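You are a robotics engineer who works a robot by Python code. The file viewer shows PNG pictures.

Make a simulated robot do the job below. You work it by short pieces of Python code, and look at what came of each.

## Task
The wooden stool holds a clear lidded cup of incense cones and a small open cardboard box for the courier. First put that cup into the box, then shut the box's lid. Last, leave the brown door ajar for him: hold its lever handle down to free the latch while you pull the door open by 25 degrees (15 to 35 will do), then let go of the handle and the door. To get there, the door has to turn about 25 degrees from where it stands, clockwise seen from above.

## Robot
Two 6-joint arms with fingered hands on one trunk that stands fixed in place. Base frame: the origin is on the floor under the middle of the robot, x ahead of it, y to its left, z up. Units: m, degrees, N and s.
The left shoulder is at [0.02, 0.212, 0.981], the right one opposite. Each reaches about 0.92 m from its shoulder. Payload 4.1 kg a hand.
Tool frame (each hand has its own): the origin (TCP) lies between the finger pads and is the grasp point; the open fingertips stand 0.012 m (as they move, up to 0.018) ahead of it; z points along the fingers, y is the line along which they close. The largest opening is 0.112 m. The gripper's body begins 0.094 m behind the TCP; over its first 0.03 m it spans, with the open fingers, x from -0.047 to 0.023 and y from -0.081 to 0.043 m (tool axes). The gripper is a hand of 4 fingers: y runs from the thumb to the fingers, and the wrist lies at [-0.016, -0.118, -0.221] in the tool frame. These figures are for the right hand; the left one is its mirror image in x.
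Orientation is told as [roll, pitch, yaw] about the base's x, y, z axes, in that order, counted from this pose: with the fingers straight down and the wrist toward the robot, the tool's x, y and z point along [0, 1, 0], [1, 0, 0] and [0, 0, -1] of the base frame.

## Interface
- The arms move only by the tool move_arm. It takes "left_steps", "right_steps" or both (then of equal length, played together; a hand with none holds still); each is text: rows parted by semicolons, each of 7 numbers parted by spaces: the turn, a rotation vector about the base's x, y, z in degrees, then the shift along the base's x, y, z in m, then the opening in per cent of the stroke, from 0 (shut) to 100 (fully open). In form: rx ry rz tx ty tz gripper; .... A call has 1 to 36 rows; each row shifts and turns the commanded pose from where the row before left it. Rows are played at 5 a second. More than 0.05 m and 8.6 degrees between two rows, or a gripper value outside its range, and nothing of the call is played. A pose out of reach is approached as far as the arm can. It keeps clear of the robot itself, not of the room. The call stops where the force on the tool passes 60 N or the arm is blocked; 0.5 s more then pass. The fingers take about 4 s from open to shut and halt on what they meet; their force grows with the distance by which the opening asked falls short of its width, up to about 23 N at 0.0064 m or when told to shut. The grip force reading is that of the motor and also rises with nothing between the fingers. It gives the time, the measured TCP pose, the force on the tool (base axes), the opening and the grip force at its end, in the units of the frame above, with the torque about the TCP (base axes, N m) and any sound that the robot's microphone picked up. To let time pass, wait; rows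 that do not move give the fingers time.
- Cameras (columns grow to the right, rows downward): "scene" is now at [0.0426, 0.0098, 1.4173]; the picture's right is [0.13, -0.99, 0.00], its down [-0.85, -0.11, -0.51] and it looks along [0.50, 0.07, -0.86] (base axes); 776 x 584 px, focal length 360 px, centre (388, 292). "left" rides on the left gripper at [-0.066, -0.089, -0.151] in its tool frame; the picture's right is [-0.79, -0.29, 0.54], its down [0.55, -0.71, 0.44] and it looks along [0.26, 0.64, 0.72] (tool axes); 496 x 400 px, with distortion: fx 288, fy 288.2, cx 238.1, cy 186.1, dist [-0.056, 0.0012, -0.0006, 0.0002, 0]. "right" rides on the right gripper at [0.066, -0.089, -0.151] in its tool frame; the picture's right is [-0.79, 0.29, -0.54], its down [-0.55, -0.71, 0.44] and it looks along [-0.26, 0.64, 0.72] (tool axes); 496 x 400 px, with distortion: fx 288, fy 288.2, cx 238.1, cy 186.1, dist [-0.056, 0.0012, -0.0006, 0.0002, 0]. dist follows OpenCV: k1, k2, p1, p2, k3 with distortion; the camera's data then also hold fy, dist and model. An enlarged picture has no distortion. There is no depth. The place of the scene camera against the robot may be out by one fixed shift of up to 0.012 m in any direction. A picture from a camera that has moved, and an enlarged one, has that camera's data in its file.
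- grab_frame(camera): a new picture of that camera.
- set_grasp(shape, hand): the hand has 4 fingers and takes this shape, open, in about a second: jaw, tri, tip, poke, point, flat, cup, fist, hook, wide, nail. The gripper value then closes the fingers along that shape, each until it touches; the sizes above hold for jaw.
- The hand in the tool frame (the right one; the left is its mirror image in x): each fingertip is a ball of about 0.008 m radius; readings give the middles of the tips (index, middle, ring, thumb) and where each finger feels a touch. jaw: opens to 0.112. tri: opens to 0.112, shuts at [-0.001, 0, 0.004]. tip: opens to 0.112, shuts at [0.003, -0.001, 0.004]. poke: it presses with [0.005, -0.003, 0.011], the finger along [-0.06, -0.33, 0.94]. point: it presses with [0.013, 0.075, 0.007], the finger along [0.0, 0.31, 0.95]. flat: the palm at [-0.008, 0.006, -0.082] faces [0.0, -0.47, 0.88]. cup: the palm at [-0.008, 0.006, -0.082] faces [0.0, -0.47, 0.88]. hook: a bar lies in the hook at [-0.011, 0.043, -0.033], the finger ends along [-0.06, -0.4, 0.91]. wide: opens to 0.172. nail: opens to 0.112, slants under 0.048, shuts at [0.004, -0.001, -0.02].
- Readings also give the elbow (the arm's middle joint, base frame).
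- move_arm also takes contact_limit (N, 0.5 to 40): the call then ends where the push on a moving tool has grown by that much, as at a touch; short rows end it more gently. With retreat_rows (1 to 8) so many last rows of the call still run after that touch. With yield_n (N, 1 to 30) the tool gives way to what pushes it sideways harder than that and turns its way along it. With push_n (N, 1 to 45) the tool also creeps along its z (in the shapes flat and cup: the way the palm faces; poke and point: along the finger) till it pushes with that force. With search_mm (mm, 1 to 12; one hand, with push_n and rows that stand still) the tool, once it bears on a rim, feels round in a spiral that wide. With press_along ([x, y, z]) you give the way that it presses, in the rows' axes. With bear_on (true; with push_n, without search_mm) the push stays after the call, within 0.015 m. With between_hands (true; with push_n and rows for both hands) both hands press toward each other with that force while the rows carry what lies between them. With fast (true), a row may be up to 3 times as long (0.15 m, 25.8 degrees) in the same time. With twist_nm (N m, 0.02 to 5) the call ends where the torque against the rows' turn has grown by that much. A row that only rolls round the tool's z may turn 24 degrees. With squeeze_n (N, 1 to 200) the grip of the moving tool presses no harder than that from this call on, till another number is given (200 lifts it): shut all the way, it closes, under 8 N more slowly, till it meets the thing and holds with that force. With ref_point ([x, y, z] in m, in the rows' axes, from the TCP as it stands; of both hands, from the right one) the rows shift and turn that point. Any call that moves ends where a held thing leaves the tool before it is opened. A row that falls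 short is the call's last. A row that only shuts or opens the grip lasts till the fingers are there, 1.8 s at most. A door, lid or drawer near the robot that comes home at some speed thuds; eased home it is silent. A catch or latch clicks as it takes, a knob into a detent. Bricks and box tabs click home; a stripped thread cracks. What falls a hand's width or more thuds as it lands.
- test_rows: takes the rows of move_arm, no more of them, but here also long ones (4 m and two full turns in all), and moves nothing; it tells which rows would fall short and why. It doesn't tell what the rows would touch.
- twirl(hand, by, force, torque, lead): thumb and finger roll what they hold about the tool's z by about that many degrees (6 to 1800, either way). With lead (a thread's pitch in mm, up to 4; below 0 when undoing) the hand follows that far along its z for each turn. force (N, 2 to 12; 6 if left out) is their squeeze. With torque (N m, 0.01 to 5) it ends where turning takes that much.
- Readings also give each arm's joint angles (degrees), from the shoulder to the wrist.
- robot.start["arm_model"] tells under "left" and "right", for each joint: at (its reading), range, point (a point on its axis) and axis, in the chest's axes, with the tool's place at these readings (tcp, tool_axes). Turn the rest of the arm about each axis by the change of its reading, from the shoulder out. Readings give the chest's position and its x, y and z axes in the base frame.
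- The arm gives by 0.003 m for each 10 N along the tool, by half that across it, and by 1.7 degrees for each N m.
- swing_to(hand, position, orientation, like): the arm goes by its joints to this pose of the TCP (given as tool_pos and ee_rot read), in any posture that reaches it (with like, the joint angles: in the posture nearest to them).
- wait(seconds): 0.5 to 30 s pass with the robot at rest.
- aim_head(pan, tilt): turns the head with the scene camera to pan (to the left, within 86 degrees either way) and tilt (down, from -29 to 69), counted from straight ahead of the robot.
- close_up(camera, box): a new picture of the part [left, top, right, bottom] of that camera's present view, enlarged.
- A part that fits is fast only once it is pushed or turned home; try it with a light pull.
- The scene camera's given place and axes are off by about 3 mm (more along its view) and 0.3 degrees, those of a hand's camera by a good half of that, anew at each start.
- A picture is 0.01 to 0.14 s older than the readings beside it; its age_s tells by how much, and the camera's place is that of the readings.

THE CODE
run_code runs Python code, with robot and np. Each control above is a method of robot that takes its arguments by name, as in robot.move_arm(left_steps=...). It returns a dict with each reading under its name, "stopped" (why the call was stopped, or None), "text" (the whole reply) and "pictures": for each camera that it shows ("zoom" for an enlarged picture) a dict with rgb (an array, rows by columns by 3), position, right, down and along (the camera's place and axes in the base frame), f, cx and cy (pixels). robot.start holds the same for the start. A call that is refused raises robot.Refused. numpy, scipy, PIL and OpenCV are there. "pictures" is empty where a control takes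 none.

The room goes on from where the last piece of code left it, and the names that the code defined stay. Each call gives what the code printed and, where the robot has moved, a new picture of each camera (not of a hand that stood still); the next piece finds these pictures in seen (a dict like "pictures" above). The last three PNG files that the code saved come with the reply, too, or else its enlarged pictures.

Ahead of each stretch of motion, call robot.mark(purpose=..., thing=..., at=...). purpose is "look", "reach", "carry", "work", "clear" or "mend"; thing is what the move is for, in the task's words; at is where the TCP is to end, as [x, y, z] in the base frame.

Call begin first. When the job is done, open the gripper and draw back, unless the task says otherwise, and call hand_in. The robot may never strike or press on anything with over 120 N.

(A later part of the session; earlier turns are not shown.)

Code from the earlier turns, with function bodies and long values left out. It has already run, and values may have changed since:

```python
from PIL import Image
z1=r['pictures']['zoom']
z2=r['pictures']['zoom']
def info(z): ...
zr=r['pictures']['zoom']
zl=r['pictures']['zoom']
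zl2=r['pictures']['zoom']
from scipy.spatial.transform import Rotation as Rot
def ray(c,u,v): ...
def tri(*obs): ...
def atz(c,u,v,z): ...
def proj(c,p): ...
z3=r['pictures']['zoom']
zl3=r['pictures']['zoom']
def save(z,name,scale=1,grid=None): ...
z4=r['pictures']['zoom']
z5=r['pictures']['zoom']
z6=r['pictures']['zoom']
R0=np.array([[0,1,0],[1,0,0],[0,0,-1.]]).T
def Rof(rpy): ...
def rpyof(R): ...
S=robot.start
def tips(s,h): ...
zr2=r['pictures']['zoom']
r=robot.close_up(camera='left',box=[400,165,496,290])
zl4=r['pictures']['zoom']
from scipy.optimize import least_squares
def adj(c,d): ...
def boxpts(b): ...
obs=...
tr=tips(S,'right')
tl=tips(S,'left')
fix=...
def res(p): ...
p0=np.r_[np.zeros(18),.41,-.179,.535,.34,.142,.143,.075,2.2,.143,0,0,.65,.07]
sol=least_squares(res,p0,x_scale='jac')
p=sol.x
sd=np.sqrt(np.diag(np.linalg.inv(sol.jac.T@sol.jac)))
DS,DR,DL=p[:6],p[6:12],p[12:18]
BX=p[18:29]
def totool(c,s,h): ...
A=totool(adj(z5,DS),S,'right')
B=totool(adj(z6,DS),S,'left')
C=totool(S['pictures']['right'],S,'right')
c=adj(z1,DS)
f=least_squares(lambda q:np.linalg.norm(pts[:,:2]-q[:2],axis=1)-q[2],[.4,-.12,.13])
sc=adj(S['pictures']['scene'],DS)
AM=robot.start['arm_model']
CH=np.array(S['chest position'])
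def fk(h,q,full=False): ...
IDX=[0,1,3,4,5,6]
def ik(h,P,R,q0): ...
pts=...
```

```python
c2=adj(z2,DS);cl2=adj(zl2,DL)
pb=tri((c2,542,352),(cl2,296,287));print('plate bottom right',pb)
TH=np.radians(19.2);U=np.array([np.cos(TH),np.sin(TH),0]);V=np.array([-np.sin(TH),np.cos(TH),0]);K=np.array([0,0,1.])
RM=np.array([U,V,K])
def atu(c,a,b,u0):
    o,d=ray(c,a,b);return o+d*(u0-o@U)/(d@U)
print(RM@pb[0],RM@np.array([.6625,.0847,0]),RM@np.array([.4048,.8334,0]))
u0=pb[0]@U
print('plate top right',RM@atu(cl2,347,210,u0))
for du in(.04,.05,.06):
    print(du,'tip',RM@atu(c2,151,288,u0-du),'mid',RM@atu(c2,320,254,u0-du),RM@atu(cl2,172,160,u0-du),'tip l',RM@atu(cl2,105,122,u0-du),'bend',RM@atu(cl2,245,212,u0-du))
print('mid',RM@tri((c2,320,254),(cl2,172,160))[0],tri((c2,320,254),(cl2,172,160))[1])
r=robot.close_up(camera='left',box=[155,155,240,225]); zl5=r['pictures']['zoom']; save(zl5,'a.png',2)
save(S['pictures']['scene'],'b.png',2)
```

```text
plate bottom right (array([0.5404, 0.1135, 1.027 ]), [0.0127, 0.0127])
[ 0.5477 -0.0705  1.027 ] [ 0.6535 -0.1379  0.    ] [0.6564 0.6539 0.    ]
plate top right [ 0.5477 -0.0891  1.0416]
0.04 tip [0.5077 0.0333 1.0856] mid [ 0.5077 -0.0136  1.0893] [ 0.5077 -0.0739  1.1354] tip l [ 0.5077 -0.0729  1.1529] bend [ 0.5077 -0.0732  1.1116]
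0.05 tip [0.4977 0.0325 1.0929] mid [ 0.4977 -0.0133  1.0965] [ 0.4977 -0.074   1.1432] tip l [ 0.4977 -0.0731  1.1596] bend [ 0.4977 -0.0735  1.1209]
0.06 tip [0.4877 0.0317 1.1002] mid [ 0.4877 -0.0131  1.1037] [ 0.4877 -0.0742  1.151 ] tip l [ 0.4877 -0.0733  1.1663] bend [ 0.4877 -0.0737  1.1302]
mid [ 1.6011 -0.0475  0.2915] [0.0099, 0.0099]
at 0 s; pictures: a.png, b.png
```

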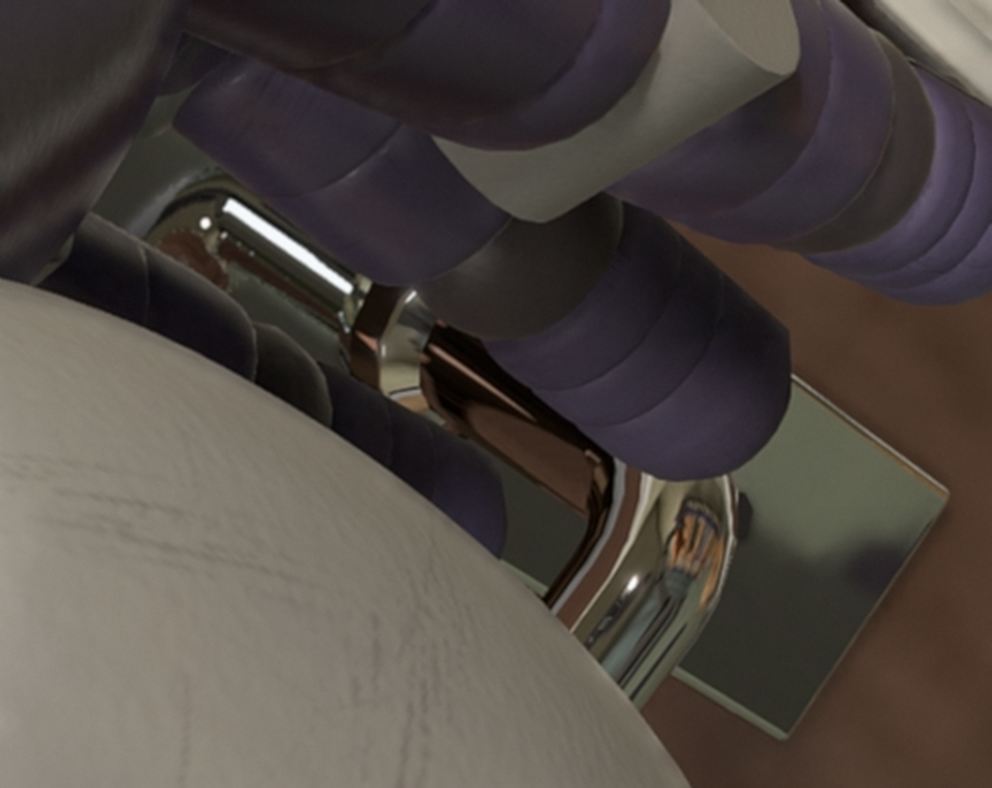

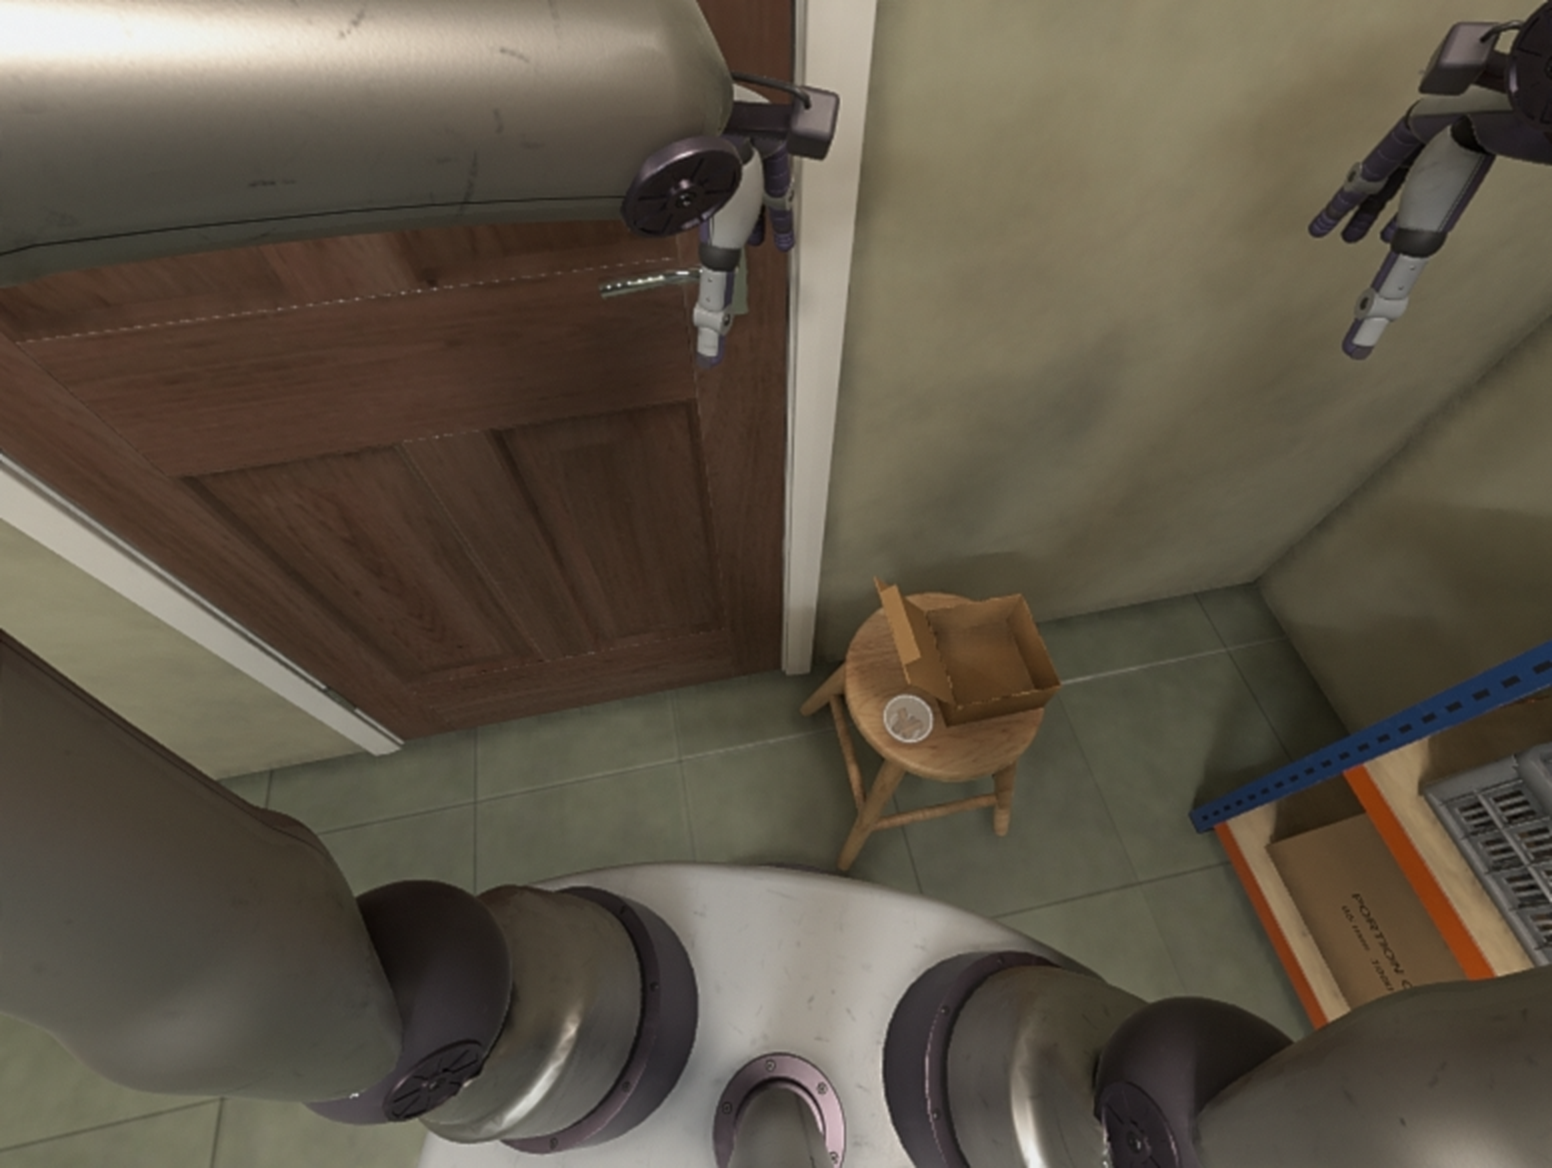

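```python
pb=tri((c2,542,352),(cl2,347,210));print('plate bottom right',pb,RM@pb[0])
u0=.652
print('plate',RM@atu(cl2,347,210,u0),RM@atu(cl2,296,287,u0),RM@atu(c2,542,352,u0))
for du in(.04,.05,.06,.07):
    print(du,'tip',RM@atu(c2,151,288,u0-du),'mid',RM@atu(c2,320,254,u0-du),'bend',RM@atu(cl2,250,215,u0-du))
# hand model (right hand; mirror for left), w = opening
def handballs(h,w):
    d=(0.112-w)/2; B=[]
    def chain(ps):
        for (a,ra),(b,rb) in zip(ps[:-1],ps[1:]):
            for t in np.linspace(0,1,6): B.append(np.r_[np.array(a)*(1-t)+np.array(b)*t,ra*(1-t)+rb*t])
    chain([((.012,.010,-.092),.013),((.012,.040-.35*d,-.045),.013),((.011,.055-.8*d,-.015),.009),((.010,.063-d,.004),.008)])
    chain([((-.011,.018,-.095),.013),((-.011,.062-.35*d,-.052),.013),((-.011,.069-.8*d,-.018),.010),((-.011,.064-d,.004),.008)])
    chain([((-.034,.014,-.095),.013),((-.036,.056-.35*d,-.052),.013),((-.034,.066-.8*d,-.02),.010),((-.032,.064-d,.0),.008)])
    chain([((.003,-.035,-.105),.02),((.003,-.045-.25*d,-.08),.02),((.003,-.0475-.5*d,-.057),.015),((0,-.058-.8*d,-.022),.013),((0,-.064+d,.002),.008)])
    for x in(-.028,-.012,.004):
        chain([((x,.012,-.10),.019),((x,-.06,-.14),.025)])
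    chain([((-.016,-.076,-.165),.04),((-.016,-.118,-.221),.045)])
    chain([((.03,-.09,-.165),.015),((.07,-.096,-.163),.03)])
    B=np.array(B)
    if h=='left': B[:,0]*=-1
    return B
BU=np.array([np.cos(BX[3]),np.sin(BX[3]),0]);BV=np.array([-BU[1],BU[0],0]);BO=BX[:3].copy();BM=np.array([BU,BV,K])
def dbox(p,lo,hi):
    q=np.maximum(np.array(lo)-p,p-np.array(hi));return np.linalg.norm(np.maximum(q,0),axis=1)+np.minimum(q.max(1),0)
def clear(h,P,R,w,ang=None):
    ang=BX[7] if ang is None else ang
    B=handballs(h,w);p=(B[:,:3]@R.T+P-BO)@BM.T;r=B[:,3];L,W,H=BX[4:7]
    walls=min((dbox(p,lo,hi)-r).min() for lo,hi in(((0,-.003,-H),(L,0,0)),((0,-W,-H),(L,-W+.003,0)),((0,-W,-H),(.003,0,0)),((L-.003,-W,-H),(L,0,0))))
    q=np.c_[p[:,0],-p[:,1]*np.cos(ang)+p[:,2]*np.sin(ang),p[:,1]*np.sin(ang)+p[:,2]*np.cos(ang)]
    lid=min((dbox(q,(0,0,0),(L,.152,.003))-r).min(),(dbox(q,(.022,.149,-.022),(L-.022,.152,0))-r).min())
    return np.array([walls,lid,(p[:,2]-r).min()+H])
CUP=np.array([.4028,-.1208,.486])
def Rgr(yaw,roll): return Rof([roll,0,yaw])
for h in('left','right'):
  for yaw in(-10,5,20,35,50,65,80):
    for roll in(-15,-25,-35):
        R=Rgr(yaw,roll);P=CUP-[0,0,.009]
        c=clear(h,P,R,.088)
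        best=max(((clear(h,BO+a*BU+b*BV+K*(P[2]+.003-BO[2]),R,.078)[:2].min(),a,b) for a in np.arange(.045,.101,.005) for b in np.arange(-.1,-.044,.005)))
        q,e=ik(h,P,R,S[h+'_joint angles'])
        print(h,yaw,roll,c,np.round(best,3),q.round(),round(e,1))
```

```text
plate bottom right (array([0.6384, 0.1218, 0.9374]), [0.0003, 0.0003]) [ 0.6429 -0.0949  0.9374]
plate [ 0.652  -0.0957  0.9273] [ 0.652  -0.0551  0.9265] [ 0.652  -0.0961  0.9302]
0.04 tip [0.612  0.0412 1.0094] mid [ 0.612  -0.0161  1.014 ] bend [ 0.612  -0.0711  1.0117]
0.05 tip [0.602  0.0405 1.0167] mid [ 0.602  -0.0159  1.0212] bend [ 0.602  -0.0713  1.0211]
0.06 tip [0.592  0.0397 1.024 ] mid [ 0.592  -0.0156  1.0284] bend [ 0.592  -0.0715  1.0305]
0.07 tip [0.582  0.0389 1.0313] mid [ 0.582  -0.0154  1.0356] bend [ 0.582  -0.0717  1.04  ]
left -10 -15 [0.015  0.01   0.0086] [-0.007  0.1   -0.085] [-35.  98.   0.  98.  24. -47.   2.] 0.0
left -10 -25 [0.0149 0.025  0.0034] [-0.015  0.045 -0.1  ] [-29.  98.   0. 102.   8. -54.  15.] 0.0
left -10 -35 [ 0.0152  0.0328 -0.0015] [-0.024  0.1   -0.055] [-22.  99.   0. 104.  -6. -60.  23.] 0.0
left 5 -15 [0.0263 0.0122 0.0086] [-0.007  0.045 -0.1  ] [-40.  99.   0.  93.  41. -47.   5.] 0.0
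left 5 -25 [0.0262 0.0304 0.0034] [-0.008  0.075 -0.1  ] [-36. 101.   0.  99.  25. -56.  21.] 0.0
left 5 -35 [ 0.0265  0.0412 -0.0015] [-0.016  0.045 -0.1  ] [-30. 103.   0. 102.  12. -65.  31.] 0.0
left 20 -15 [0.0392 0.0096 0.0086] [-0.006  0.045 -0.08 ] [ -33.   99.    0.   93. -120.   47.  172.] 76.2
left 20 -25 [0.0391 0.0289 0.0034] [-0.006  0.045 -0.1  ] [-42. 102.   0.  93.  44. -54.  24.] 0.0
left 20 -35 [ 0.0394  0.0489 -0.0015] [-0.006  0.045 -0.1  ] [-39. 105.   0.  97.  31. -65.  38.] 0.0
left 35 -15 [0.0491 0.0071 0.0086] [-0.004  0.085 -0.095] [-42. 102.   0.  85. -95.  49. 172.] 76.6
left 35 -25 [0.0488 0.0265 0.0034] [-0.002  0.085 -0.085] [-45. 104.   0.  85.  63. -52.  21.] 0.0
left 35 -35 [ 0.0485  0.0466 -0.0015] [-0.003  0.085 -0.095] [-46. 107.   0.  89.  51. -61.  40.] 0.0
left 50 -15 [0.0364 0.0046 0.0086] [ 0.004  0.085 -0.09 ] [-48. 106.   0.  75. -75.  54. 172.] 68.1
left 50 -25 [0.036  0.0243 0.0034] [ 0.003  0.085 -0.095] [-49. 111.   0.  65. -74.  56. 172.] 110.0
left 50 -35 [ 0.0358  0.0444 -0.0015] [ 0.001  0.085 -0.095] [-49. 108.   0.  79.  72. -58.  34.] 0.0
left 65 -15 [0.023  0.0019 0.0086] [-0.003  0.08  -0.085] [-50. 111.   0.  63. -60.  60. 172.] 57.0
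left 65 -25 [0.0227 0.0218 0.0034] [-0.005  0.095 -0.085] [-52. 118.   0.  49. -60.  66. 172.] 94.3
left 65 -35 [ 0.0223  0.0413 -0.0015] [-0.003  0.095 -0.09 ] [-52. 118.   0.  46. -62.  67. 172.] 133.4
left 80 -15 [ 0.0093 -0.001   0.0086] [-0.008  0.07  -0.075] [-51. 118.   0.  45. -48.  71. 172.] 46.1
left 80 -25 [0.0091 0.019  0.0034] [-0.009  0.1   -0.08 ] [-52. 118.   0.  42. -50.  73. 172.] 84.3
left 80 -35 [ 0.0088  0.028  -0.0015] [-0.009  0.095 -0.08 ] [-52. 118.   0.  40. -52.  74. 172.] 126.7
right -10 -15 [-0.0044 -0.0101  0.0104] [-0.014  0.06  -0.1  ] [   2.   92.    0.  122. -147.   79.  156.] 0.0
right -10 -25 [-0.0014 -0.0034  0.009 ] [-0.015  0.045 -0.06 ] [  -7.   94.    0.  119. -133.   78.  152.] 0.0
right -10 -35 [0.001  0.004  0.0079] [-0.018  0.045 -0.1  ] [ -14.   97.    0.  113. -120.   78.  144.] 0.0
right 5 -15 [ 0.0065 -0.0094  0.0104] [-0.007  0.08  -0.095] [  10.   92.    0.  123. -162.   81.  143.] 0.0
right 5 -25 [0.0083 0.0061 0.009 ] [-0.012  0.045 -0.08 ] [   2.   95.    0.  122. -150.   85.  141.] 0.0
right 5 -35 [0.011  0.0143 0.0079] [-0.012  0.07  -0.08 ] [  -6.   98.    0.  118. -138.   87.  138.] 0.0
right 20 -15 [ 0.019  -0.0121  0.0104] [-0.006  0.045 -0.08 ] [-10.  91.   0. 116.  23. -68. -39.] 0.0
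right 20 -25 [0.0209 0.0054 0.009 ] [-0.006  0.045 -0.1  ] [-16.  95.   0. 112.  33. -72. -45.] 0.0
right 20 -35 [0.0237 0.025  0.0079] [-0.008  0.045 -0.1  ] [   5.   99.    0.  121. -158.   94.  124.] 0.0
right 35 -15 [ 0.0336 -0.0149  0.0104] [-0.006  0.08  -0.055] [ -4.  89.   0. 120.   9. -67. -49.] 0.0
right 35 -25 [0.0354 0.003  0.009 ] [-0.007  0.08  -0.095] [-10.  94.   0. 118.  18. -75. -53.] 0.0
right 35 -35 [0.0381 0.0227 0.0079] [-0.008  0.085 -0.07 ] [   5.   98.    0.  121. -164.   92.  113.] 33.0
right 50 -15 [ 0.0364 -0.0175  0.0104] [-0.006  0.075 -0.075] [  2.  86.   0. 122.  -4. -61. -60.] 0.0
right 50 -25 [0.036  0.0006 0.009 ] [-0.005  0.08  -0.09 ] [ -2.  91.   0. 122.   2. -74. -65.] 0.0
right 50 -35 [0.0358 0.0207 0.0079] [-0.006  0.08  -0.095] [ -6.  97.   0. 121.   8. -85. -69.] 0.0
right 65 -15 [ 0.023  -0.0197  0.0104] [ 0.001  0.075 -0.07 ] [  7.  83.   0. 122. -16. -51. -69.] 0.0
right 65 -25 [ 0.0227 -0.0017  0.009 ] [-0.001  0.08  -0.075] [  5.  87.   0. 124. -12. -66. -77.] 0.0
right 65 -35 [0.0223 0.0186 0.0079] [-0.003  0.085 -0.07 ] [  4.  93.   0. 125.  -9. -80. -84.] 0.0
right 80 -15 [ 0.0093 -0.0193  0.0104] [-0.     0.075 -0.07 ] [ 11.  81.   0. 120. -29. -40. -73.] 0.0
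right 80 -25 [ 0.0091 -0.0041  0.009 ] [-0.    0.07 -0.07] [ 11.  84.   0. 123. -24. -53. -85.] 0.0
right 80 -35 [0.0088 0.0162 0.0079] [-0.002  0.09  -0.075] [ 12.  88.   0. 125. -24. -67. -95.] 0.0
at 0 s; pictures: none, as the robot has not moved
```

```python
from PIL import ImageDraw
def overlay(z,D,h,P,R,w,name,scale=1.5,extra=()):
    c=adj(z,D);im=Image.fromarray(z['rgb']).resize((int(z['rgb'].shape[1]*scale),int(z['rgb'].shape[0]*scale)),Image.LANCZOS);d=ImageDraw.Draw(im)
    B=handballs(h,w)
    for i,b in enumerate(B):
        if i%6 not in(0,5) or i>=78: continue
        p=P+R@b[:3];u,v=proj(c,p)*scale;rr=b[3]*c['f']/((p-c['position'])@c['along'])*scale
        if rr>0: d.ellipse([u-rr,v-rr,u+rr,v+rr],outline=['red','lime','cyan','yellow','yellow'][i//18])
    im.save(name)
overlay(z5,DS,'right',np.array(S['right_tool_pos']),Rof(S['right_ee_rot']),.112,'a.png')
r=robot.close_up(camera='right',box=[150,80,420,390]); zr3=r['pictures']['zoom']
overlay(zr3,DR,'right',np.array(S['right_tool_pos']),Rof(S['right_ee_rot']),.112,'b.png',2)
Cl=totool(zl5,S,'left')
print('mid dip',tri((A,497,318),(Cl,260,135)));print('idx dip',tri((A,441,324),(Cl,435,75)))
r=robot.close_up(camera='scene',box=[645,30,755,130]); z7=r['pictures']['zoom']
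im=Image.fromarray(np.clip((z7['rgb']/255.)**.6*255,0,255).astype('uint8'));im.save('c.png')
```

```text
mid dip (array([-0.0061,  0.0546, -0.02  ]), [0.0003, 0.0003])
idx dip (array([ 0.0176,  0.0462, -0.0182]), [0.0004, 0.0004])
at 0 s; pictures: a.png, b.png, c.png
```

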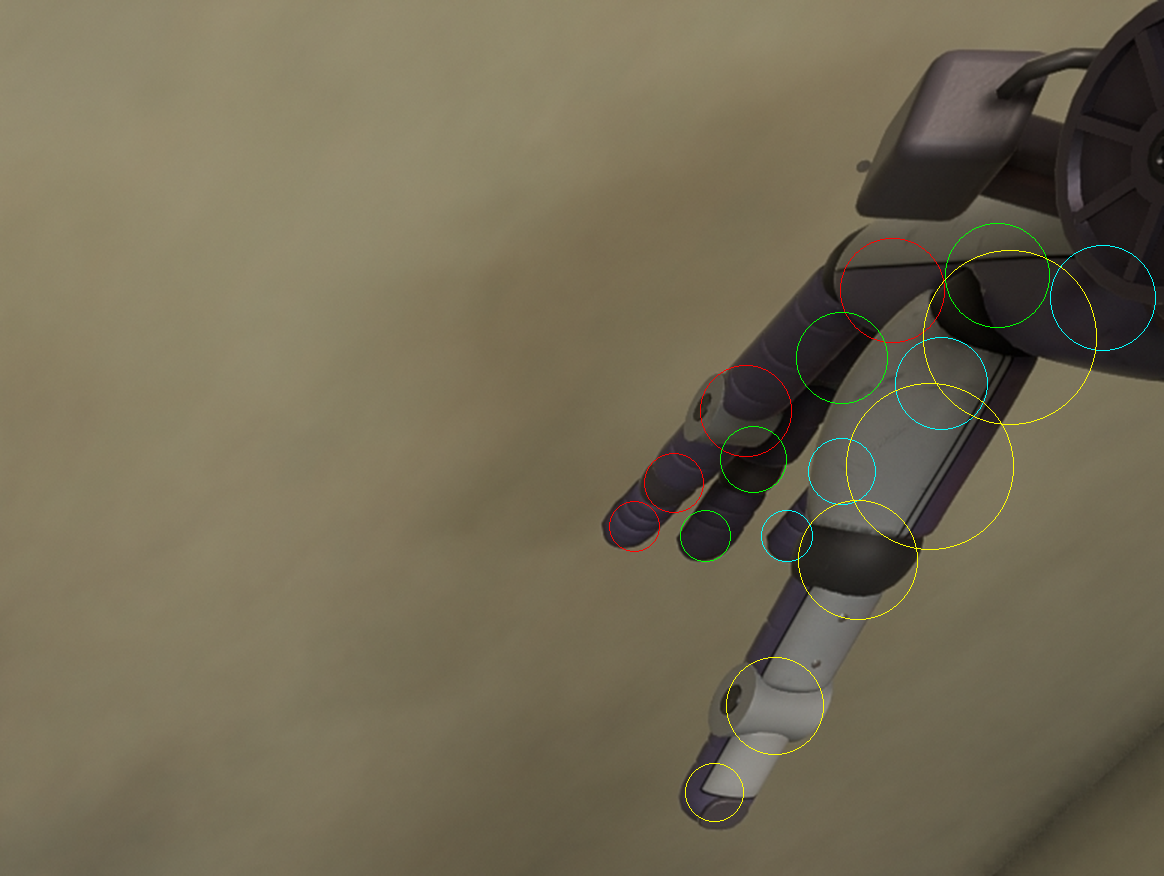

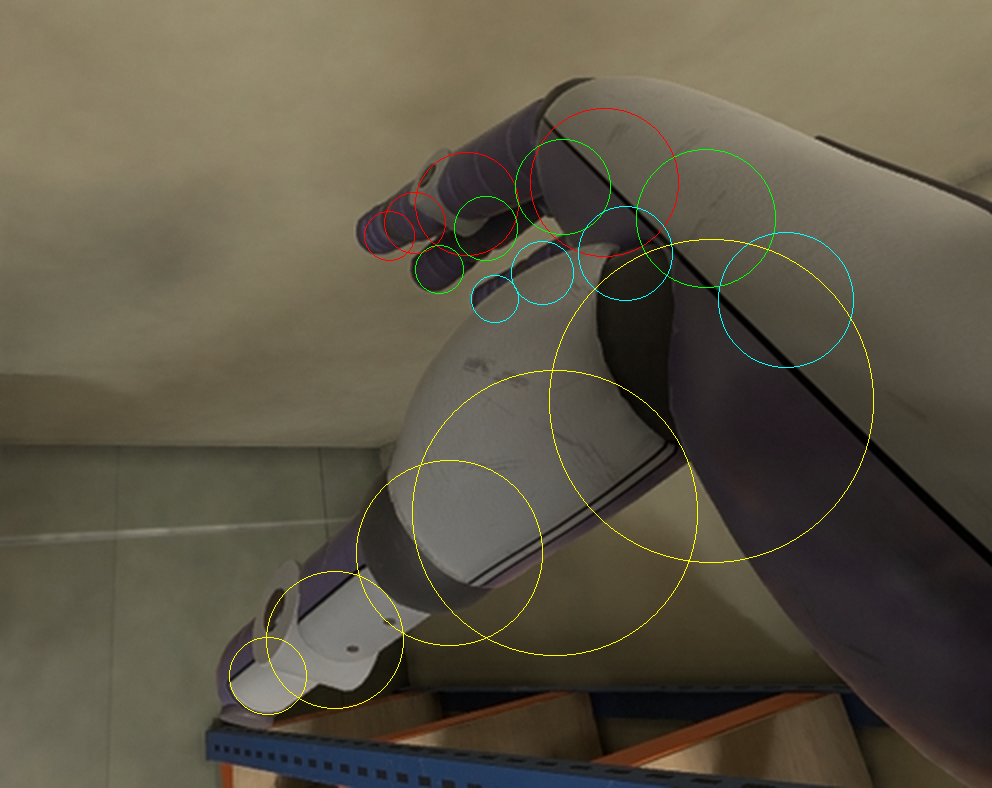

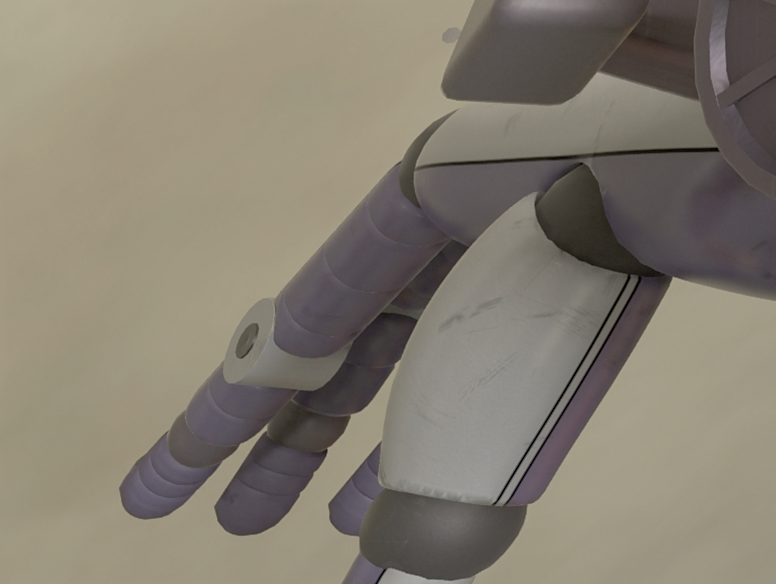

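```python
def handballs(h,w,shape='tri'):
    d=(0.112-w)/2; B=[]
    def chain(ps):
        for (a,ra),(b,rb) in zip(ps[:-1],ps[1:]):
            for t in np.linspace(0,1,6): B.append(np.r_[np.array(a)*(1-t)+np.array(b)*t,ra*(1-t)+rb*t])
    chain([((.012,.018,-.090),.013),((.012,.040-.35*d,-.045),.013),((.012,.053-.8*d,-.015),.009),((.011,.063-d,.004),.008)])
    chain([((-.011,.024,-.092),.013),((-.011,.060-.35*d,-.052),.013),((-.011,.065-.8*d,-.018),.010),((-.011,.064-d,.004),.008)])
    if shape=='tri': chain([((-.034,.018,-.092),.013),((-.036,.01,-.042),.013),((-.034,-.015,-.04),.010),((-.032,-.02,-.06),.008)])
    else: chain([((-.034,.018,-.092),.013),((-.036,.056-.35*d,-.052),.013),((-.034,.066-.8*d,-.02),.010),((-.032,.064-d,.0),.008)])
    chain([((.003,-.030,-.105),.02),((.003,-.039-.25*d,-.08),.018),((.003,-.0475-.5*d,-.057),.014),((0,-.058-.8*d,-.022),.013),((0,-.064+d,.002),.008)])
    for x in(-.028,-.012,.004):
        chain([((x,.018,-.10),.019),((x,-.06,-.14),.025)])
    chain([((-.016,-.076,-.165),.04),((-.016,-.118,-.221),.05)])
    chain([((.03,-.09,-.165),.015),((.07,-.096,-.163),.03)])
    B=np.array(B)
    if h=='left': B[:,0]*=-1
    return B
def bp(a,b,z): return BO+a*BU+b*BV+K*(z-BO[2])
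qg=[-49,105,0,75,80,-50,10]
for yaw in(25,35,45,55):
  for roll in(-16,-20):
    R=Rgr(yaw,roll);P=CUP-[0,0,.012]
    c=clear('left',P,R,.09)
    cand=[(clear('left',bp(a,b,P[2]+.003),R,.08)[:2].min(),a,b) for a in np.arange(.05,.096,.0025) for b in np.arange(-.095,-.049,.0025)]
    best=max(cand)
    q,e=ik('left',P,R,qg);q2,e2=ik('left',bp(best[1],best[2],P[2]),R,q)
    print(yaw,roll,c,np.round(best,3),q.round(),round(e,1),q2.round(),round(e2,1), 'appr',min(clear('left',P-R[:,2]*s,R,.09)[:2].min() for s in np.arange(0,.3,.01)))
```

```text
25 -16 [0.0428 0.012  0.007 ] [-0.005  0.083 -0.07 ] [-43. 102.   0.  84.  65. -48.   4.] 0.0 [-38. 110.   0.  40.  97. -40. -47.] 0.0 appr -0.006478843131711104
25 -20 [0.0428 0.0197 0.0064] [-0.005  0.083 -0.07 ] [-43. 102.   0.  87.  58. -50.  13.] 0.0 [-38. 109.   0.  45.  89. -38. -36.] 0.0 appr 0.00527815690057163
35 -16 [0.0495 0.0103 0.007 ] [-0.002  0.085 -0.09 ] [-44. 103.   0.  79.  77. -49.   1.] 0.0 [-39. 118.   0.  21. 111. -50. -56.] 3.8 appr -0.006296835770206569
35 -20 [0.0494 0.018  0.0064] [-0.001  0.085 -0.077] [-45. 103.   0.  82.  71. -50.  10.] 0.0 [-39. 114.   0.  33. 101. -45. -42.] 0.0 appr 0.005664785812920094
45 -16 [0.041  0.0085 0.007 ] [ 0.002  0.085 -0.08 ] [-44. 104.   0.  73.  89. -51.  -2.] 0.0 [-40. 118.   0.  20. 113. -56. -50.] 12.0 appr -0.007331140859988219
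45 -20 [0.0409 0.0163 0.0064] [ 0.002  0.085 -0.085] [-45. 104.   0.  76.  83. -51.   7.] 0.0 [-40. 118.   0.  22. 110. -53. -44.] 9.0 appr 0.00498701507019304
55 -16 [0.0322 0.0066 0.007 ] [ 0.005  0.083 -0.075] [-44. 105.   0.  67.  99. -54.  -4.] 0.0 [-41. 118.   0.  19. 117. -61. -44.] 23.8 appr -0.005224473766607856
55 -20 [0.032  0.0145 0.0064] [ 0.005  0.083 -0.08 ] [-45. 105.   0.  70.  94. -54.   4.] 0.0 [-41. 118.   0.  21. 114. -59. -38.] 21.2 appr 0.006585204790037224
at 0 s; pictures: none, as the robot has not moved
```

```python
qg=[-2,91,0,122,2,-74,-65]
for yaw in(20,35,50,60,70,80):
  for roll in(-28,-32,-36):
    R=Rgr(yaw,roll);P=CUP-[0,0,.012]
    c=clear('right',P,R,.09)
    cand=[(clear('right',bp(a,b,P[2]+.003),R,.08)[:2].min(),a,b) for a in np.arange(.05,.096,.0025) for b in np.arange(-.095,-.049,.0025)]
    best=max(cand)
    q,e=ik('right',P,R,qg);q2,e2=ik('right',bp(best[1],best[2],P[2]),R,q)
    print(yaw,roll,c,np.round(best,3),q.round(),round(e,1),q2.round(),round(e2,1), 'appr',round(min(clear('right',P-R[:,2]*s,R,.09)[:2].min() for s in np.arange(0,.3,.01)),3))
def rp(a,b,z): return a*U+b*V+z*K
def doorpose(lev,door,pitch,follow=1,piv=(.60,-.075,1.02),hinge=(.645,.66),rad=.075,yawoff=0):
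    Rl=Rot.from_rotvec(-U*np.radians(lev)).as_matrix();Rd=Rot.from_rotvec(-K*np.radians(door)).as_matrix()
    P=rp(*piv)+Rl@(V*rad);H=rp(*hinge,0)
    R=Rot.from_rotvec(-U*np.radians(lev*follow)).as_matrix()@Rof([0,pitch,19.2+yawoff])
    return H+Rd@(P-H),Rd@R
for h in('left','right'):
  for pitch in(0,-15,-30,-45):
    q=S[h+'_joint angles'];print(h,pitch)
    for lev,door in((0,0),(20,0),(40,0),(40,8),(40,16),(40,25),(20,25),(0,25)):
        P,R=doorpose(lev,door,pitch);q,e=ik(h,P,R,q);pts=fk(h,q,True)[2]
        if lev!=20: print('  ',lev,door,P.round(3),q.round(),round(e,1),pts[3].round(2),pts[5].round(2))
```

```text
20 -28 [0.0324 0.0126 0.0052] [-0.007  0.08  -0.052] [-17.  97.   0. 110.  36. -73. -47.] 0.0 [ -0.  88.   0. 100.  26. -60. -62.] 0.0 appr 0.006
20 -32 [0.0362 0.0205 0.0047] [-0.007  0.08  -0.057] [-19.  99.   0. 108.  40. -74. -49.] 0.0 [ -1.  90.   0.  99.  29. -62. -65.] 0.0 appr 0.018
20 -36 [0.0387 0.0274 0.0042] [-0.007  0.08  -0.075] [-21. 100.   0. 105.  44. -76. -52.] 0.0 [  0.  90.   0.  97.  29. -65. -69.] 0.0 appr 0.027
35 -28 [0.0325 0.01   0.0052] [-0.004  0.085 -0.085] [-11.  96.   0. 117.  20. -78. -55.] 0.0 [  9.  84.   0. 104.   7. -55. -68.] 0.0 appr 0.006
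35 -32 [0.036  0.018  0.0047] [-0.004  0.085 -0.067] [-13.  98.   0. 115.  24. -80. -56.] 0.0 [  5.  87.   0. 104.  11. -61. -70.] 0.0 appr 0.018
35 -36 [0.0395 0.0261 0.0042] [-0.003  0.085 -0.085] [-15. 100.   0. 113.  27. -83. -57.] 0.0 [  7.  88.   0. 103.  11. -64. -73.] 0.0 appr 0.026
50 -28 [0.03   0.0075 0.0052] [ 0.001  0.085 -0.067] [ -3.  93.   0. 122.   4. -77. -67.] 0.0 [ 12.  83.   0. 107.  -8. -52. -72.] 0.0 appr 0.006
50 -32 [0.0331 0.0156 0.0047] [ 0.002  0.085 -0.075] [ -5.  95.   0. 121.   6. -82. -68.] 0.0 [ 12.  84.   0. 107.  -7. -57. -76.] 0.0 appr 0.016
50 -36 [0.036  0.0238 0.0042] [ 0.001  0.085 -0.077] [ -6.  98.   0. 120.   9. -86. -70.] 0.0 [ 12.  85.   0. 108.  -6. -62. -79.] 0.0 appr 0.024
60 -28 [0.0272 0.0058 0.0052] [ 0.005  0.085 -0.085] [  3.  91.   0. 124.  -6. -73. -76.] 0.0 [ 18.  80.   0. 106. -21. -45. -74.] 0.0 appr 0.006
60 -32 [0.0271 0.014  0.0047] [ 0.004  0.085 -0.072] [  2.  93.   0. 124.  -5. -78. -78.] 0.0 [ 16.  82.   0. 108. -18. -52. -78.] 0.0 appr 0.014
60 -36 [0.027  0.0223 0.0042] [ 0.003  0.088 -0.082] [  1.  95.   0. 123.  -3. -84. -80.] 0.0 [ 17.  83.   0. 108. -18. -56. -82.] 0.0 appr 0.022
70 -28 [0.018  0.004  0.0052] [ 0.006  0.085 -0.075] [  7.  88.   0. 124. -15. -66. -83.] 0.0 [ 20.  79.   0. 106. -32. -40. -74.] 0.0 appr 0.004
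70 -32 [0.0179 0.0123 0.0047] [ 0.005  0.088 -0.075] [  7.  90.   0. 125. -15. -72. -86.] 0.0 [ 20.  81.   0. 107. -30. -45. -79.] 0.0 appr 0.012
70 -36 [0.0178 0.0206 0.0042] [ 0.005  0.09  -0.077] [  7.  92.   0. 125. -14. -77. -89.] 0.0 [ 20.  82.   0. 108. -29. -50. -83.] 0.0 appr 0.018
80 -28 [0.0088 0.0021 0.0052] [ 0.     0.09  -0.072] [ 11.  85.   0. 124. -24. -58. -88.] 0.0 [ 22.  79.   0. 104. -47. -35. -71.] 0.0 appr 0.002
80 -32 [0.0087 0.0105 0.0047] [ 0.     0.095 -0.072] [ 12.  87.   0. 125. -24. -63. -92.] 0.0 [ 22.  80.   0. 105. -44. -39. -76.] 0.0 appr 0.009
80 -36 [0.0086 0.0188 0.0042] [-0.001  0.095 -0.075] [ 13.  89.   0. 125. -24. -68. -96.] 0.0 [ 23.  81.   0. 106. -42. -43. -81.] 0.0 appr 0.009
left 0
   0 0 [0.567 0.197 1.02 ] [-20.  21.   0. 107. -64.  44.  79.] 0.0 [0.18 0.27 1.31] [0.45 0.17 1.24]
   40 0 [0.572 0.181 0.972] [ -6.  20.   0. 113.   8.  -1.  21.] 3.8 [0.18 0.31 1.3 ] [0.41 0.29 1.13]
   40 8 [0.48  0.162 0.972] [ -3.  11.   0. 119.  52.   9. -29.] 0.0 [0.13 0.33 1.32] [0.33 0.29 1.13]
   40 16 [0.385 0.156 0.972] [  1.   1.   0. 131.  61.  17. -46.] 0.0 [0.06 0.34 1.33] [0.26 0.3  1.13]
   40 25 [0.279 0.166 0.972] [  9. -12.   0. 142.  55.  30. -51.] 0.0 [-0.02  0.33  1.33] [0.18 0.33 1.13]
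   0 25 [0.281 0.183 1.02 ] [-44. -20.   0. 147. -49.  47.  64.] 17.8 [-0.05  0.4   1.3 ] [0.18 0.21 1.26]
left -15
   0 0 [0.567 0.197 1.02 ] [ -17.   17.    0.  123. -102.   42.  113.] 0.0 [0.16 0.29 1.32] [0.4  0.16 1.2 ]
   40 0 [0.572 0.181 0.972] [  -1.   17.    0.  125. -147.   20.  172.] 57.9 [0.17 0.33 1.3 ] [0.39 0.22 1.16]
   40 8 [0.48  0.162 0.972] [  -3.    6.    0.  139. -151.   18.  172.] 73.6 [0.09 0.34 1.33] [0.31 0.21 1.17]
   40 16 [0.385 0.156 0.972] [  -2.   -7.    0.  147. -156.    8.  172.] 88.0 [0.01 0.34 1.33] [0.24 0.22 1.19]
   40 25 [0.279 0.166 0.972] [  30.  -16.    0.  147. -123.  -40.  109.] 109.0 [-0.04  0.31  1.34] [0.21 0.37 1.19]
   0 25 [0.281 0.183 1.02 ] [  11.  -31.    0.  147. -164.  -17.  139.] 56.0 [-0.14  0.3   1.31] [0.14 0.27 1.24]
left -30
   0 0 [0.567 0.197 1.02 ] [ -14.   18.    0.  133. -131.   54.  138.] 0.0 [0.17 0.3  1.31] [0.36 0.14 1.15]
   40 0 [0.572 0.181 0.972] [  -7.   19.    0.  131. -143.   42.  172.] 79.1 [0.17 0.31 1.31] [0.37 0.17 1.14]
   40 8 [0.48  0.162 0.972] [ -10.    6.    0.  146. -145.   39.  172.] 92.8 [0.09 0.33 1.33] [0.28 0.17 1.16]
   40 16 [0.385 0.156 0.972] [  -4.   -6.    0.  147. -155.   18.  172.] 117.3 [0.02 0.34 1.33] [0.24 0.21 1.19]
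   40 25 [0.279 0.166 0.972] [   2.  -27.    0.  147. -164.  -11.  172.] 152.2 [-0.12  0.33  1.31] [0.16 0.25 1.24]
   0 25 [0.281 0.183 1.02 ] [   6.  -34.    0.  147. -164.  -12.  140.] 91.9 [-0.16  0.31  1.3 ] [0.13 0.26 1.25]
left -45
   0 0 [0.567 0.197 1.02 ] [ -11.   23.    0.  140. -147.   75.  152.] 0.0 [0.2  0.29 1.3 ] [0.33 0.13 1.09]
   40 0 [0.572 0.181 0.972] [ -12.   23.    0.  133. -139.   61.  172.] 104.6 [0.2  0.29 1.3 ] [0.36 0.13 1.12]
   40 8 [0.48  0.162 0.972] [ -15.   10.    0.  147. -141.   56.  172.] 120.3 [0.12 0.31 1.33] [0.28 0.14 1.14]
   40 16 [0.385 0.156 0.972] [  -8.   -3.    0.  147. -152.   32.  172.] 156.4 [0.04 0.34 1.33] [0.24 0.2  1.18]
   40 25 [0.279 0.166 0.972] [   2.  -31.    0.  147. -163.   -6.  172.] 192.1 [-0.14  0.32  1.3 ] [0.14 0.25 1.25]
   0 25 [0.281 0.183 1.02 ] [   2.  -37.    0.  147. -164.   -6.  142.] 137.8 [-0.18  0.32  1.28] [0.11 0.25 1.26]
right 0
   0 0 [0.567 0.197 1.02 ] [-48.  54.   0.  63. -40.  49.  46.] 0.0 [ 0.24 -0.05  1.24] [0.46 0.14 1.24]
   40 0 [0.572 0.181 0.972] [-54.  70.   0.  57. -68.  71.  47.] 0.0 [0.23 0.03 1.17] [0.42 0.26 1.15]
   40 8 [0.48  0.162 0.972] [-60.  61.   0.  78. -65.  77.  65.] 0.0 [0.19 0.02 1.22] [0.34 0.27 1.15]
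   40 16 [0.385 0.156 0.972] [-69.  58.   0.  86. -56.  84.  76.] 0.0 [0.14 0.02 1.25] [0.26 0.28 1.15]
   40 25 [0.279 0.166 0.972] [-79.  58.   0.  86. -43.  93.  85.] 0.0 [0.09 0.04 1.25] [0.17 0.31 1.15]
   0 25 [0.281 0.183 1.02 ] [-78.  35.   0. 109. -48.  62. 110.] 0.0 [ 0.07 -0.09  1.33] [0.16 0.18 1.24]
right -15
   0 0 [0.567 0.197 1.02 ] [-46.  46.   0.  92. -84.  31.  90.] 0.0 [ 0.22 -0.1   1.27] [0.41 0.13 1.2 ]
   40 0 [0.572 0.181 0.972] [-52.  59.   0.  86. -93.  59.  73.] 0.0 [ 0.23 -0.02  1.22] [0.38 0.22 1.12]
   40 8 [0.48  0.162 0.972] [-60.  54.   0.  99. -85.  69.  84.] 0.0 [ 0.18 -0.01  1.25] [0.29 0.23 1.12]
   40 16 [0.385 0.156 0.972] [-71.  53.   0. 104. -71.  77.  90.] 0.0 [0.12 0.01 1.27] [0.21 0.25 1.12]
   40 25 [0.279 0.166 0.972] [-83.  56.   0.  99. -54.  88.  95.] 0.0 [0.06 0.03 1.26] [0.12 0.29 1.12]
   0 25 [0.281 0.183 1.02 ] [-82.  36.   0. 117. -63.  66. 127.] 0.0 [ 0.05 -0.08  1.33] [0.11 0.18 1.2 ]
right -30
   0 0 [0.567 0.197 1.02 ] [ -41.   44.    0.  105. -130.   37.  131.] 0.0 [ 0.23 -0.12  1.27] [0.37 0.11 1.15]
   40 0 [0.572 0.181 0.972] [ -47.   55.    0.  102. -122.   59.   96.] 0.0 [ 0.24 -0.05  1.24] [0.35 0.18 1.08]
   40 8 [0.48  0.162 0.972] [ -58.   51.    0.  114. -108.   70.  102.] 0.0 [ 0.19 -0.03  1.26] [0.26 0.19 1.08]
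   40 16 [0.385 0.156 0.972] [-71.  51.   0. 118. -89.  78. 106.] 0.0 [ 0.12 -0.    1.28] [0.17 0.22 1.08]
   40 25 [0.279 0.166 0.972] [-86.  54.   0. 112. -67.  86. 106.] 0.0 [0.04 0.03 1.27] [0.07 0.26 1.08]
   0 25 [0.281 0.183 1.02 ] [-86.  39.   0. 124. -75.  74. 142.] 0.0 [ 0.04 -0.06  1.32] [0.07 0.19 1.15]
right -45
   0 0 [0.567 0.197 1.02 ] [ -39.   46.    0.  111. -152.   55.  150.] 0.0 [ 0.25 -0.12  1.26] [0.35 0.1  1.09]
   40 0 [0.572 0.181 0.972] [ -41.   54.    0.  111. -148.   67.  112.] 0.0 [ 0.26 -0.08  1.23] [0.33 0.13 1.04]
   40 8 [0.48  0.162 0.972] [ -53.   51.    0.  125. -130.   80.  116.] 0.0 [ 0.21 -0.05  1.26] [0.24 0.15 1.04]
   40 16 [0.385 0.156 0.972] [ -70.   51.    0.  130. -106.   85.  121.] 0.0 [ 0.13 -0.    1.27] [0.14 0.18 1.04]
   40 25 [0.279 0.166 0.972] [-88.  55.   0. 124. -79.  88. 119.] 0.0 [0.03 0.03 1.26] [0.04 0.22 1.04]
   0 25 [0.281 0.183 1.02 ] [-88.  45.   0. 129. -83.  85. 154.] 0.0 [ 0.03 -0.02  1.3 ] [0.04 0.19 1.09]
at 0 s; pictures: none, as the robot has not moved
```

```python
RG=Rgr(55,-33);PG=CUP-[0,0,.012]
q0=np.array(S['right_joint angles'])
for Ppre in (PG-RG[:,2]*.16,PG-RG[:,2]*.2,PG-RG[:,2]*.15+[0,0,.05],PG-RG[:,2]*.16+[0,0,.08]):
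    q1,e=ik('right',Ppre,RG,qg);print(Ppre,q1.round(),e)
    for t in np.linspace(0,1,11):
        P,R,pts=fk('right',q0+(q1-q0)*t,True)
        a=np.array(S['right_tool_pos']);d=(Ppre-a)/np.linalg.norm(Ppre-a)
        print('  ',P.round(3),rpyof(R).round(),'u',round(P@U,2),'dev',round(np.linalg.norm(np.cross(P-a,d)),2),clear('right',P,R,.112).round(3),pts[3].round(2),pts[5].round(2))
```

```text
[ 0.3314 -0.0708  0.6082] [-34.  89.   0. 145.  23. -93. -47.] 4.2590630124922386e-13
   [ 0.515 -0.316  1.109] [ 0.  0. -9.] u 0.38 dev 0.0 [0.569 0.477 0.644] [ 0.1  -0.32  1.33] [ 0.4  -0.31  1.33]
   [ 0.547 -0.222  1.036] [4. 1. 6.] u 0.44 dev 0.08 [0.494 0.386 0.57 ] [ 0.15 -0.3   1.32] [ 0.44 -0.26  1.26]
   [ 0.555 -0.136  0.964] [ 8. -0. 18.] u 0.48 dev 0.14 [0.425 0.297 0.499] [ 0.2  -0.28  1.3 ] [ 0.45 -0.22  1.18]
   [ 0.544 -0.063  0.897] [11. -3. 26.] u 0.49 dev 0.18 [0.359 0.218 0.432] [ 0.24 -0.25  1.28] [ 0.46 -0.17  1.11]
   [ 0.522 -0.008  0.833] [12. -5. 32.] u 0.49 dev 0.2 [0.308 0.156 0.364] [ 0.27 -0.21  1.26] [ 0.44 -0.13  1.03]
   [0.492 0.027 0.772] [11. -8. 35.] u 0.47 dev 0.2 [0.269 0.117 0.302] [ 0.3  -0.18  1.23] [ 0.41 -0.11  0.97]
   [0.458 0.041 0.716] [ 8. -9. 38.] u 0.45 dev 0.18 [0.238 0.09  0.244] [ 0.32 -0.14  1.19] [ 0.37 -0.09  0.91]
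   [0.422 0.035 0.668] [ 1. -9. 40.] u 0.41 dev 0.15 [0.208 0.076 0.196] [ 0.33 -0.1   1.16] [ 0.32 -0.08  0.87]
   [0.387 0.01  0.631] [-8. -8. 44.] u 0.37 dev 0.1 [0.176 0.056 0.16 ] [ 0.34 -0.07  1.11] [ 0.27 -0.08  0.83]
   [ 0.356 -0.028  0.61 ] [-20.  -5.  49.] u 0.33 dev 0.05 [0.15  0.037 0.142] [ 0.34 -0.03  1.07] [ 0.22 -0.09  0.81]
   [ 0.331 -0.071  0.608] [-33.   0.  55.] u 0.29 dev 0.0 [0.141 0.035 0.139] [ 0.33 -0.    1.02] [ 0.18 -0.11  0.8 ]
[ 0.3136 -0.0583  0.6417] [-46.  87.   0. 147.  31. -88. -39.] 11.243694149342604
   [ 0.515 -0.316  1.109] [ 0.  0. -9.] u 0.38 dev 0.0 [0.569 0.477 0.644] [ 0.1  -0.32  1.33] [ 0.4  -0.31  1.33]
   [ 0.543 -0.212  1.038] [5. 1. 6.] u 0.44 dev 0.09 [0.496 0.385 0.572] [ 0.15 -0.3   1.32] [ 0.43 -0.26  1.26]
   [ 0.545 -0.116  0.971] [ 9.  0. 18.] u 0.48 dev 0.15 [0.433 0.299 0.505] [ 0.19 -0.27  1.31] [ 0.45 -0.2   1.19]
   [ 0.528 -0.036  0.907] [13. -2. 26.] u 0.49 dev 0.19 [0.377 0.23  0.442] [ 0.23 -0.24  1.29] [ 0.45 -0.15  1.12]
   [0.499 0.024 0.846] [15. -4. 32.] u 0.48 dev 0.21 [0.337 0.183 0.38 ] [ 0.26 -0.2   1.27] [ 0.42 -0.11  1.05]
   [0.463 0.062 0.788] [14. -6. 35.] u 0.46 dev 0.21 [0.308 0.156 0.319] [ 0.28 -0.16  1.24] [ 0.39 -0.08  0.99]
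   [0.426 0.075 0.733] [11. -7. 37.] u 0.43 dev 0.19 [0.283 0.138 0.264] [ 0.3  -0.11  1.21] [ 0.35 -0.06  0.93]
   [0.39  0.066 0.686] [ 4. -7. 39.] u 0.39 dev 0.15 [0.254 0.118 0.216] [ 0.3  -0.07  1.18] [ 0.3  -0.05  0.89]
   [0.358 0.037 0.65 ] [-6. -6. 43.] u 0.35 dev 0.1 [0.221 0.095 0.182] [ 0.3  -0.03  1.14] [ 0.25 -0.05  0.86]
   [ 0.333 -0.006  0.633] [-19.  -4.  48.] u 0.31 dev 0.05 [0.191 0.073 0.167] [0.29 0.01 1.1 ] [ 0.2  -0.06  0.84]
   [ 0.318 -0.052  0.636] [-34.   1.  54.] u 0.28 dev 0.01 [0.175 0.067 0.166] [0.28 0.05 1.06] [ 0.16 -0.08  0.83]
[ 0.3359 -0.0739  0.6498] [-38.  81.   0. 147.  27. -86. -47.] 13.979388673836352
   [ 0.515 -0.316  1.109] [ 0.  0. -9.] u 0.38 dev 0.0 [0.569 0.477 0.644] [ 0.1  -0.32  1.33] [ 0.4  -0.31  1.33]
   [ 0.542 -0.223  1.04 ] [4. 1. 6.] u 0.44 dev 0.08 [0.498 0.39  0.575] [ 0.15 -0.3   1.32] [ 0.43 -0.26  1.26]
   [ 0.547 -0.137  0.975] [ 8. -0. 18.] u 0.47 dev 0.14 [0.436 0.306 0.509] [ 0.19 -0.28  1.31] [ 0.45 -0.22  1.19]
   [ 0.536 -0.064  0.913] [11. -2. 26.] u 0.48 dev 0.17 [0.376 0.234 0.448] [ 0.22 -0.25  1.29] [ 0.45 -0.17  1.12]
   [ 0.513 -0.009  0.854] [12. -5. 32.] u 0.48 dev 0.19 [0.329 0.177 0.386] [ 0.25 -0.22  1.27] [ 0.43 -0.13  1.06]
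   [0.485 0.027 0.798] [11. -7. 36.] u 0.47 dev 0.2 [0.293 0.14  0.328] [ 0.28 -0.18  1.25] [ 0.4 -0.1  1. ]
   [0.453 0.043 0.746] [ 8. -9. 38.] u 0.44 dev 0.18 [0.262 0.111 0.275] [ 0.3  -0.15  1.22] [ 0.36 -0.09  0.94]
   [0.42  0.037 0.701] [ 1. -9. 41.] u 0.41 dev 0.15 [0.231 0.088 0.229] [ 0.31 -0.11  1.19] [ 0.32 -0.08  0.9 ]
   [0.389 0.014 0.665] [-8. -7. 44.] u 0.37 dev 0.1 [0.198 0.066 0.195] [ 0.32 -0.07  1.15] [ 0.27 -0.08  0.87]
   [ 0.363 -0.023  0.645] [-20.  -4.  48.] u 0.33 dev 0.05 [0.17  0.054 0.178] [ 0.32 -0.04  1.12] [ 0.23 -0.08  0.85]
   [ 0.343 -0.066  0.644] [-34.   1.  54.] u 0.3 dev 0.01 [0.158 0.049 0.173] [ 0.31 -0.    1.08] [ 0.19 -0.1   0.84]
[ 0.3314 -0.0708  0.6882] [-43.  73.   0. 147.  33. -76. -49.] 28.76037045364626
   [ 0.515 -0.316  1.109] [ 0.  0. -9.] u 0.38 dev 0.0 [0.569 0.477 0.644] [ 0.1  -0.32  1.33] [ 0.4  -0.31  1.33]
   [ 0.537 -0.222  1.046] [4. 1. 6.] u 0.43 dev 0.08 [0.504 0.394 0.58 ] [ 0.14 -0.3   1.32] [ 0.43 -0.26  1.27]
   [ 0.539 -0.135  0.987] [ 8. -0. 18.] u 0.46 dev 0.13 [0.448 0.318 0.522] [ 0.18 -0.28  1.31] [ 0.44 -0.22  1.2 ]
   [ 0.525 -0.061  0.932] [11. -2. 26.] u 0.48 dev 0.17 [0.396 0.253 0.467] [ 0.21 -0.25  1.3 ] [ 0.44 -0.17  1.14]
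   [ 0.502 -0.004  0.879] [12. -5. 32.] u 0.47 dev 0.19 [0.356 0.204 0.412] [ 0.24 -0.22  1.29] [ 0.42 -0.13  1.08]
   [0.474 0.034 0.828] [11. -6. 36.] u 0.46 dev 0.19 [0.324 0.171 0.359] [ 0.26 -0.19  1.27] [ 0.39 -0.1   1.03]
   [0.443 0.051 0.78 ] [ 8. -8. 39.] u 0.44 dev 0.18 [0.296 0.144 0.309] [ 0.27 -0.15  1.25] [ 0.36 -0.08  0.98]
   [0.413 0.048 0.737] [ 1. -7. 42.] u 0.41 dev 0.15 [0.266 0.117 0.266] [ 0.29 -0.11  1.22] [ 0.32 -0.06  0.94]
   [0.385 0.026 0.702] [-8. -6. 45.] u 0.37 dev 0.11 [0.232 0.088 0.233] [ 0.29 -0.07  1.2 ] [ 0.27 -0.06  0.91]
   [ 0.362 -0.01   0.682] [-20.  -3.  48.] u 0.34 dev 0.06 [0.203 0.067 0.217] [ 0.29 -0.04  1.17] [ 0.23 -0.07  0.89]
   [ 0.346 -0.055  0.68 ] [-34.   2.  53.] u 0.31 dev 0.02 [0.189 0.071 0.207] [0.29 0.   1.14] [ 0.19 -0.08  0.88]
at 0 s; pictures: none, as the robot has not moved
```

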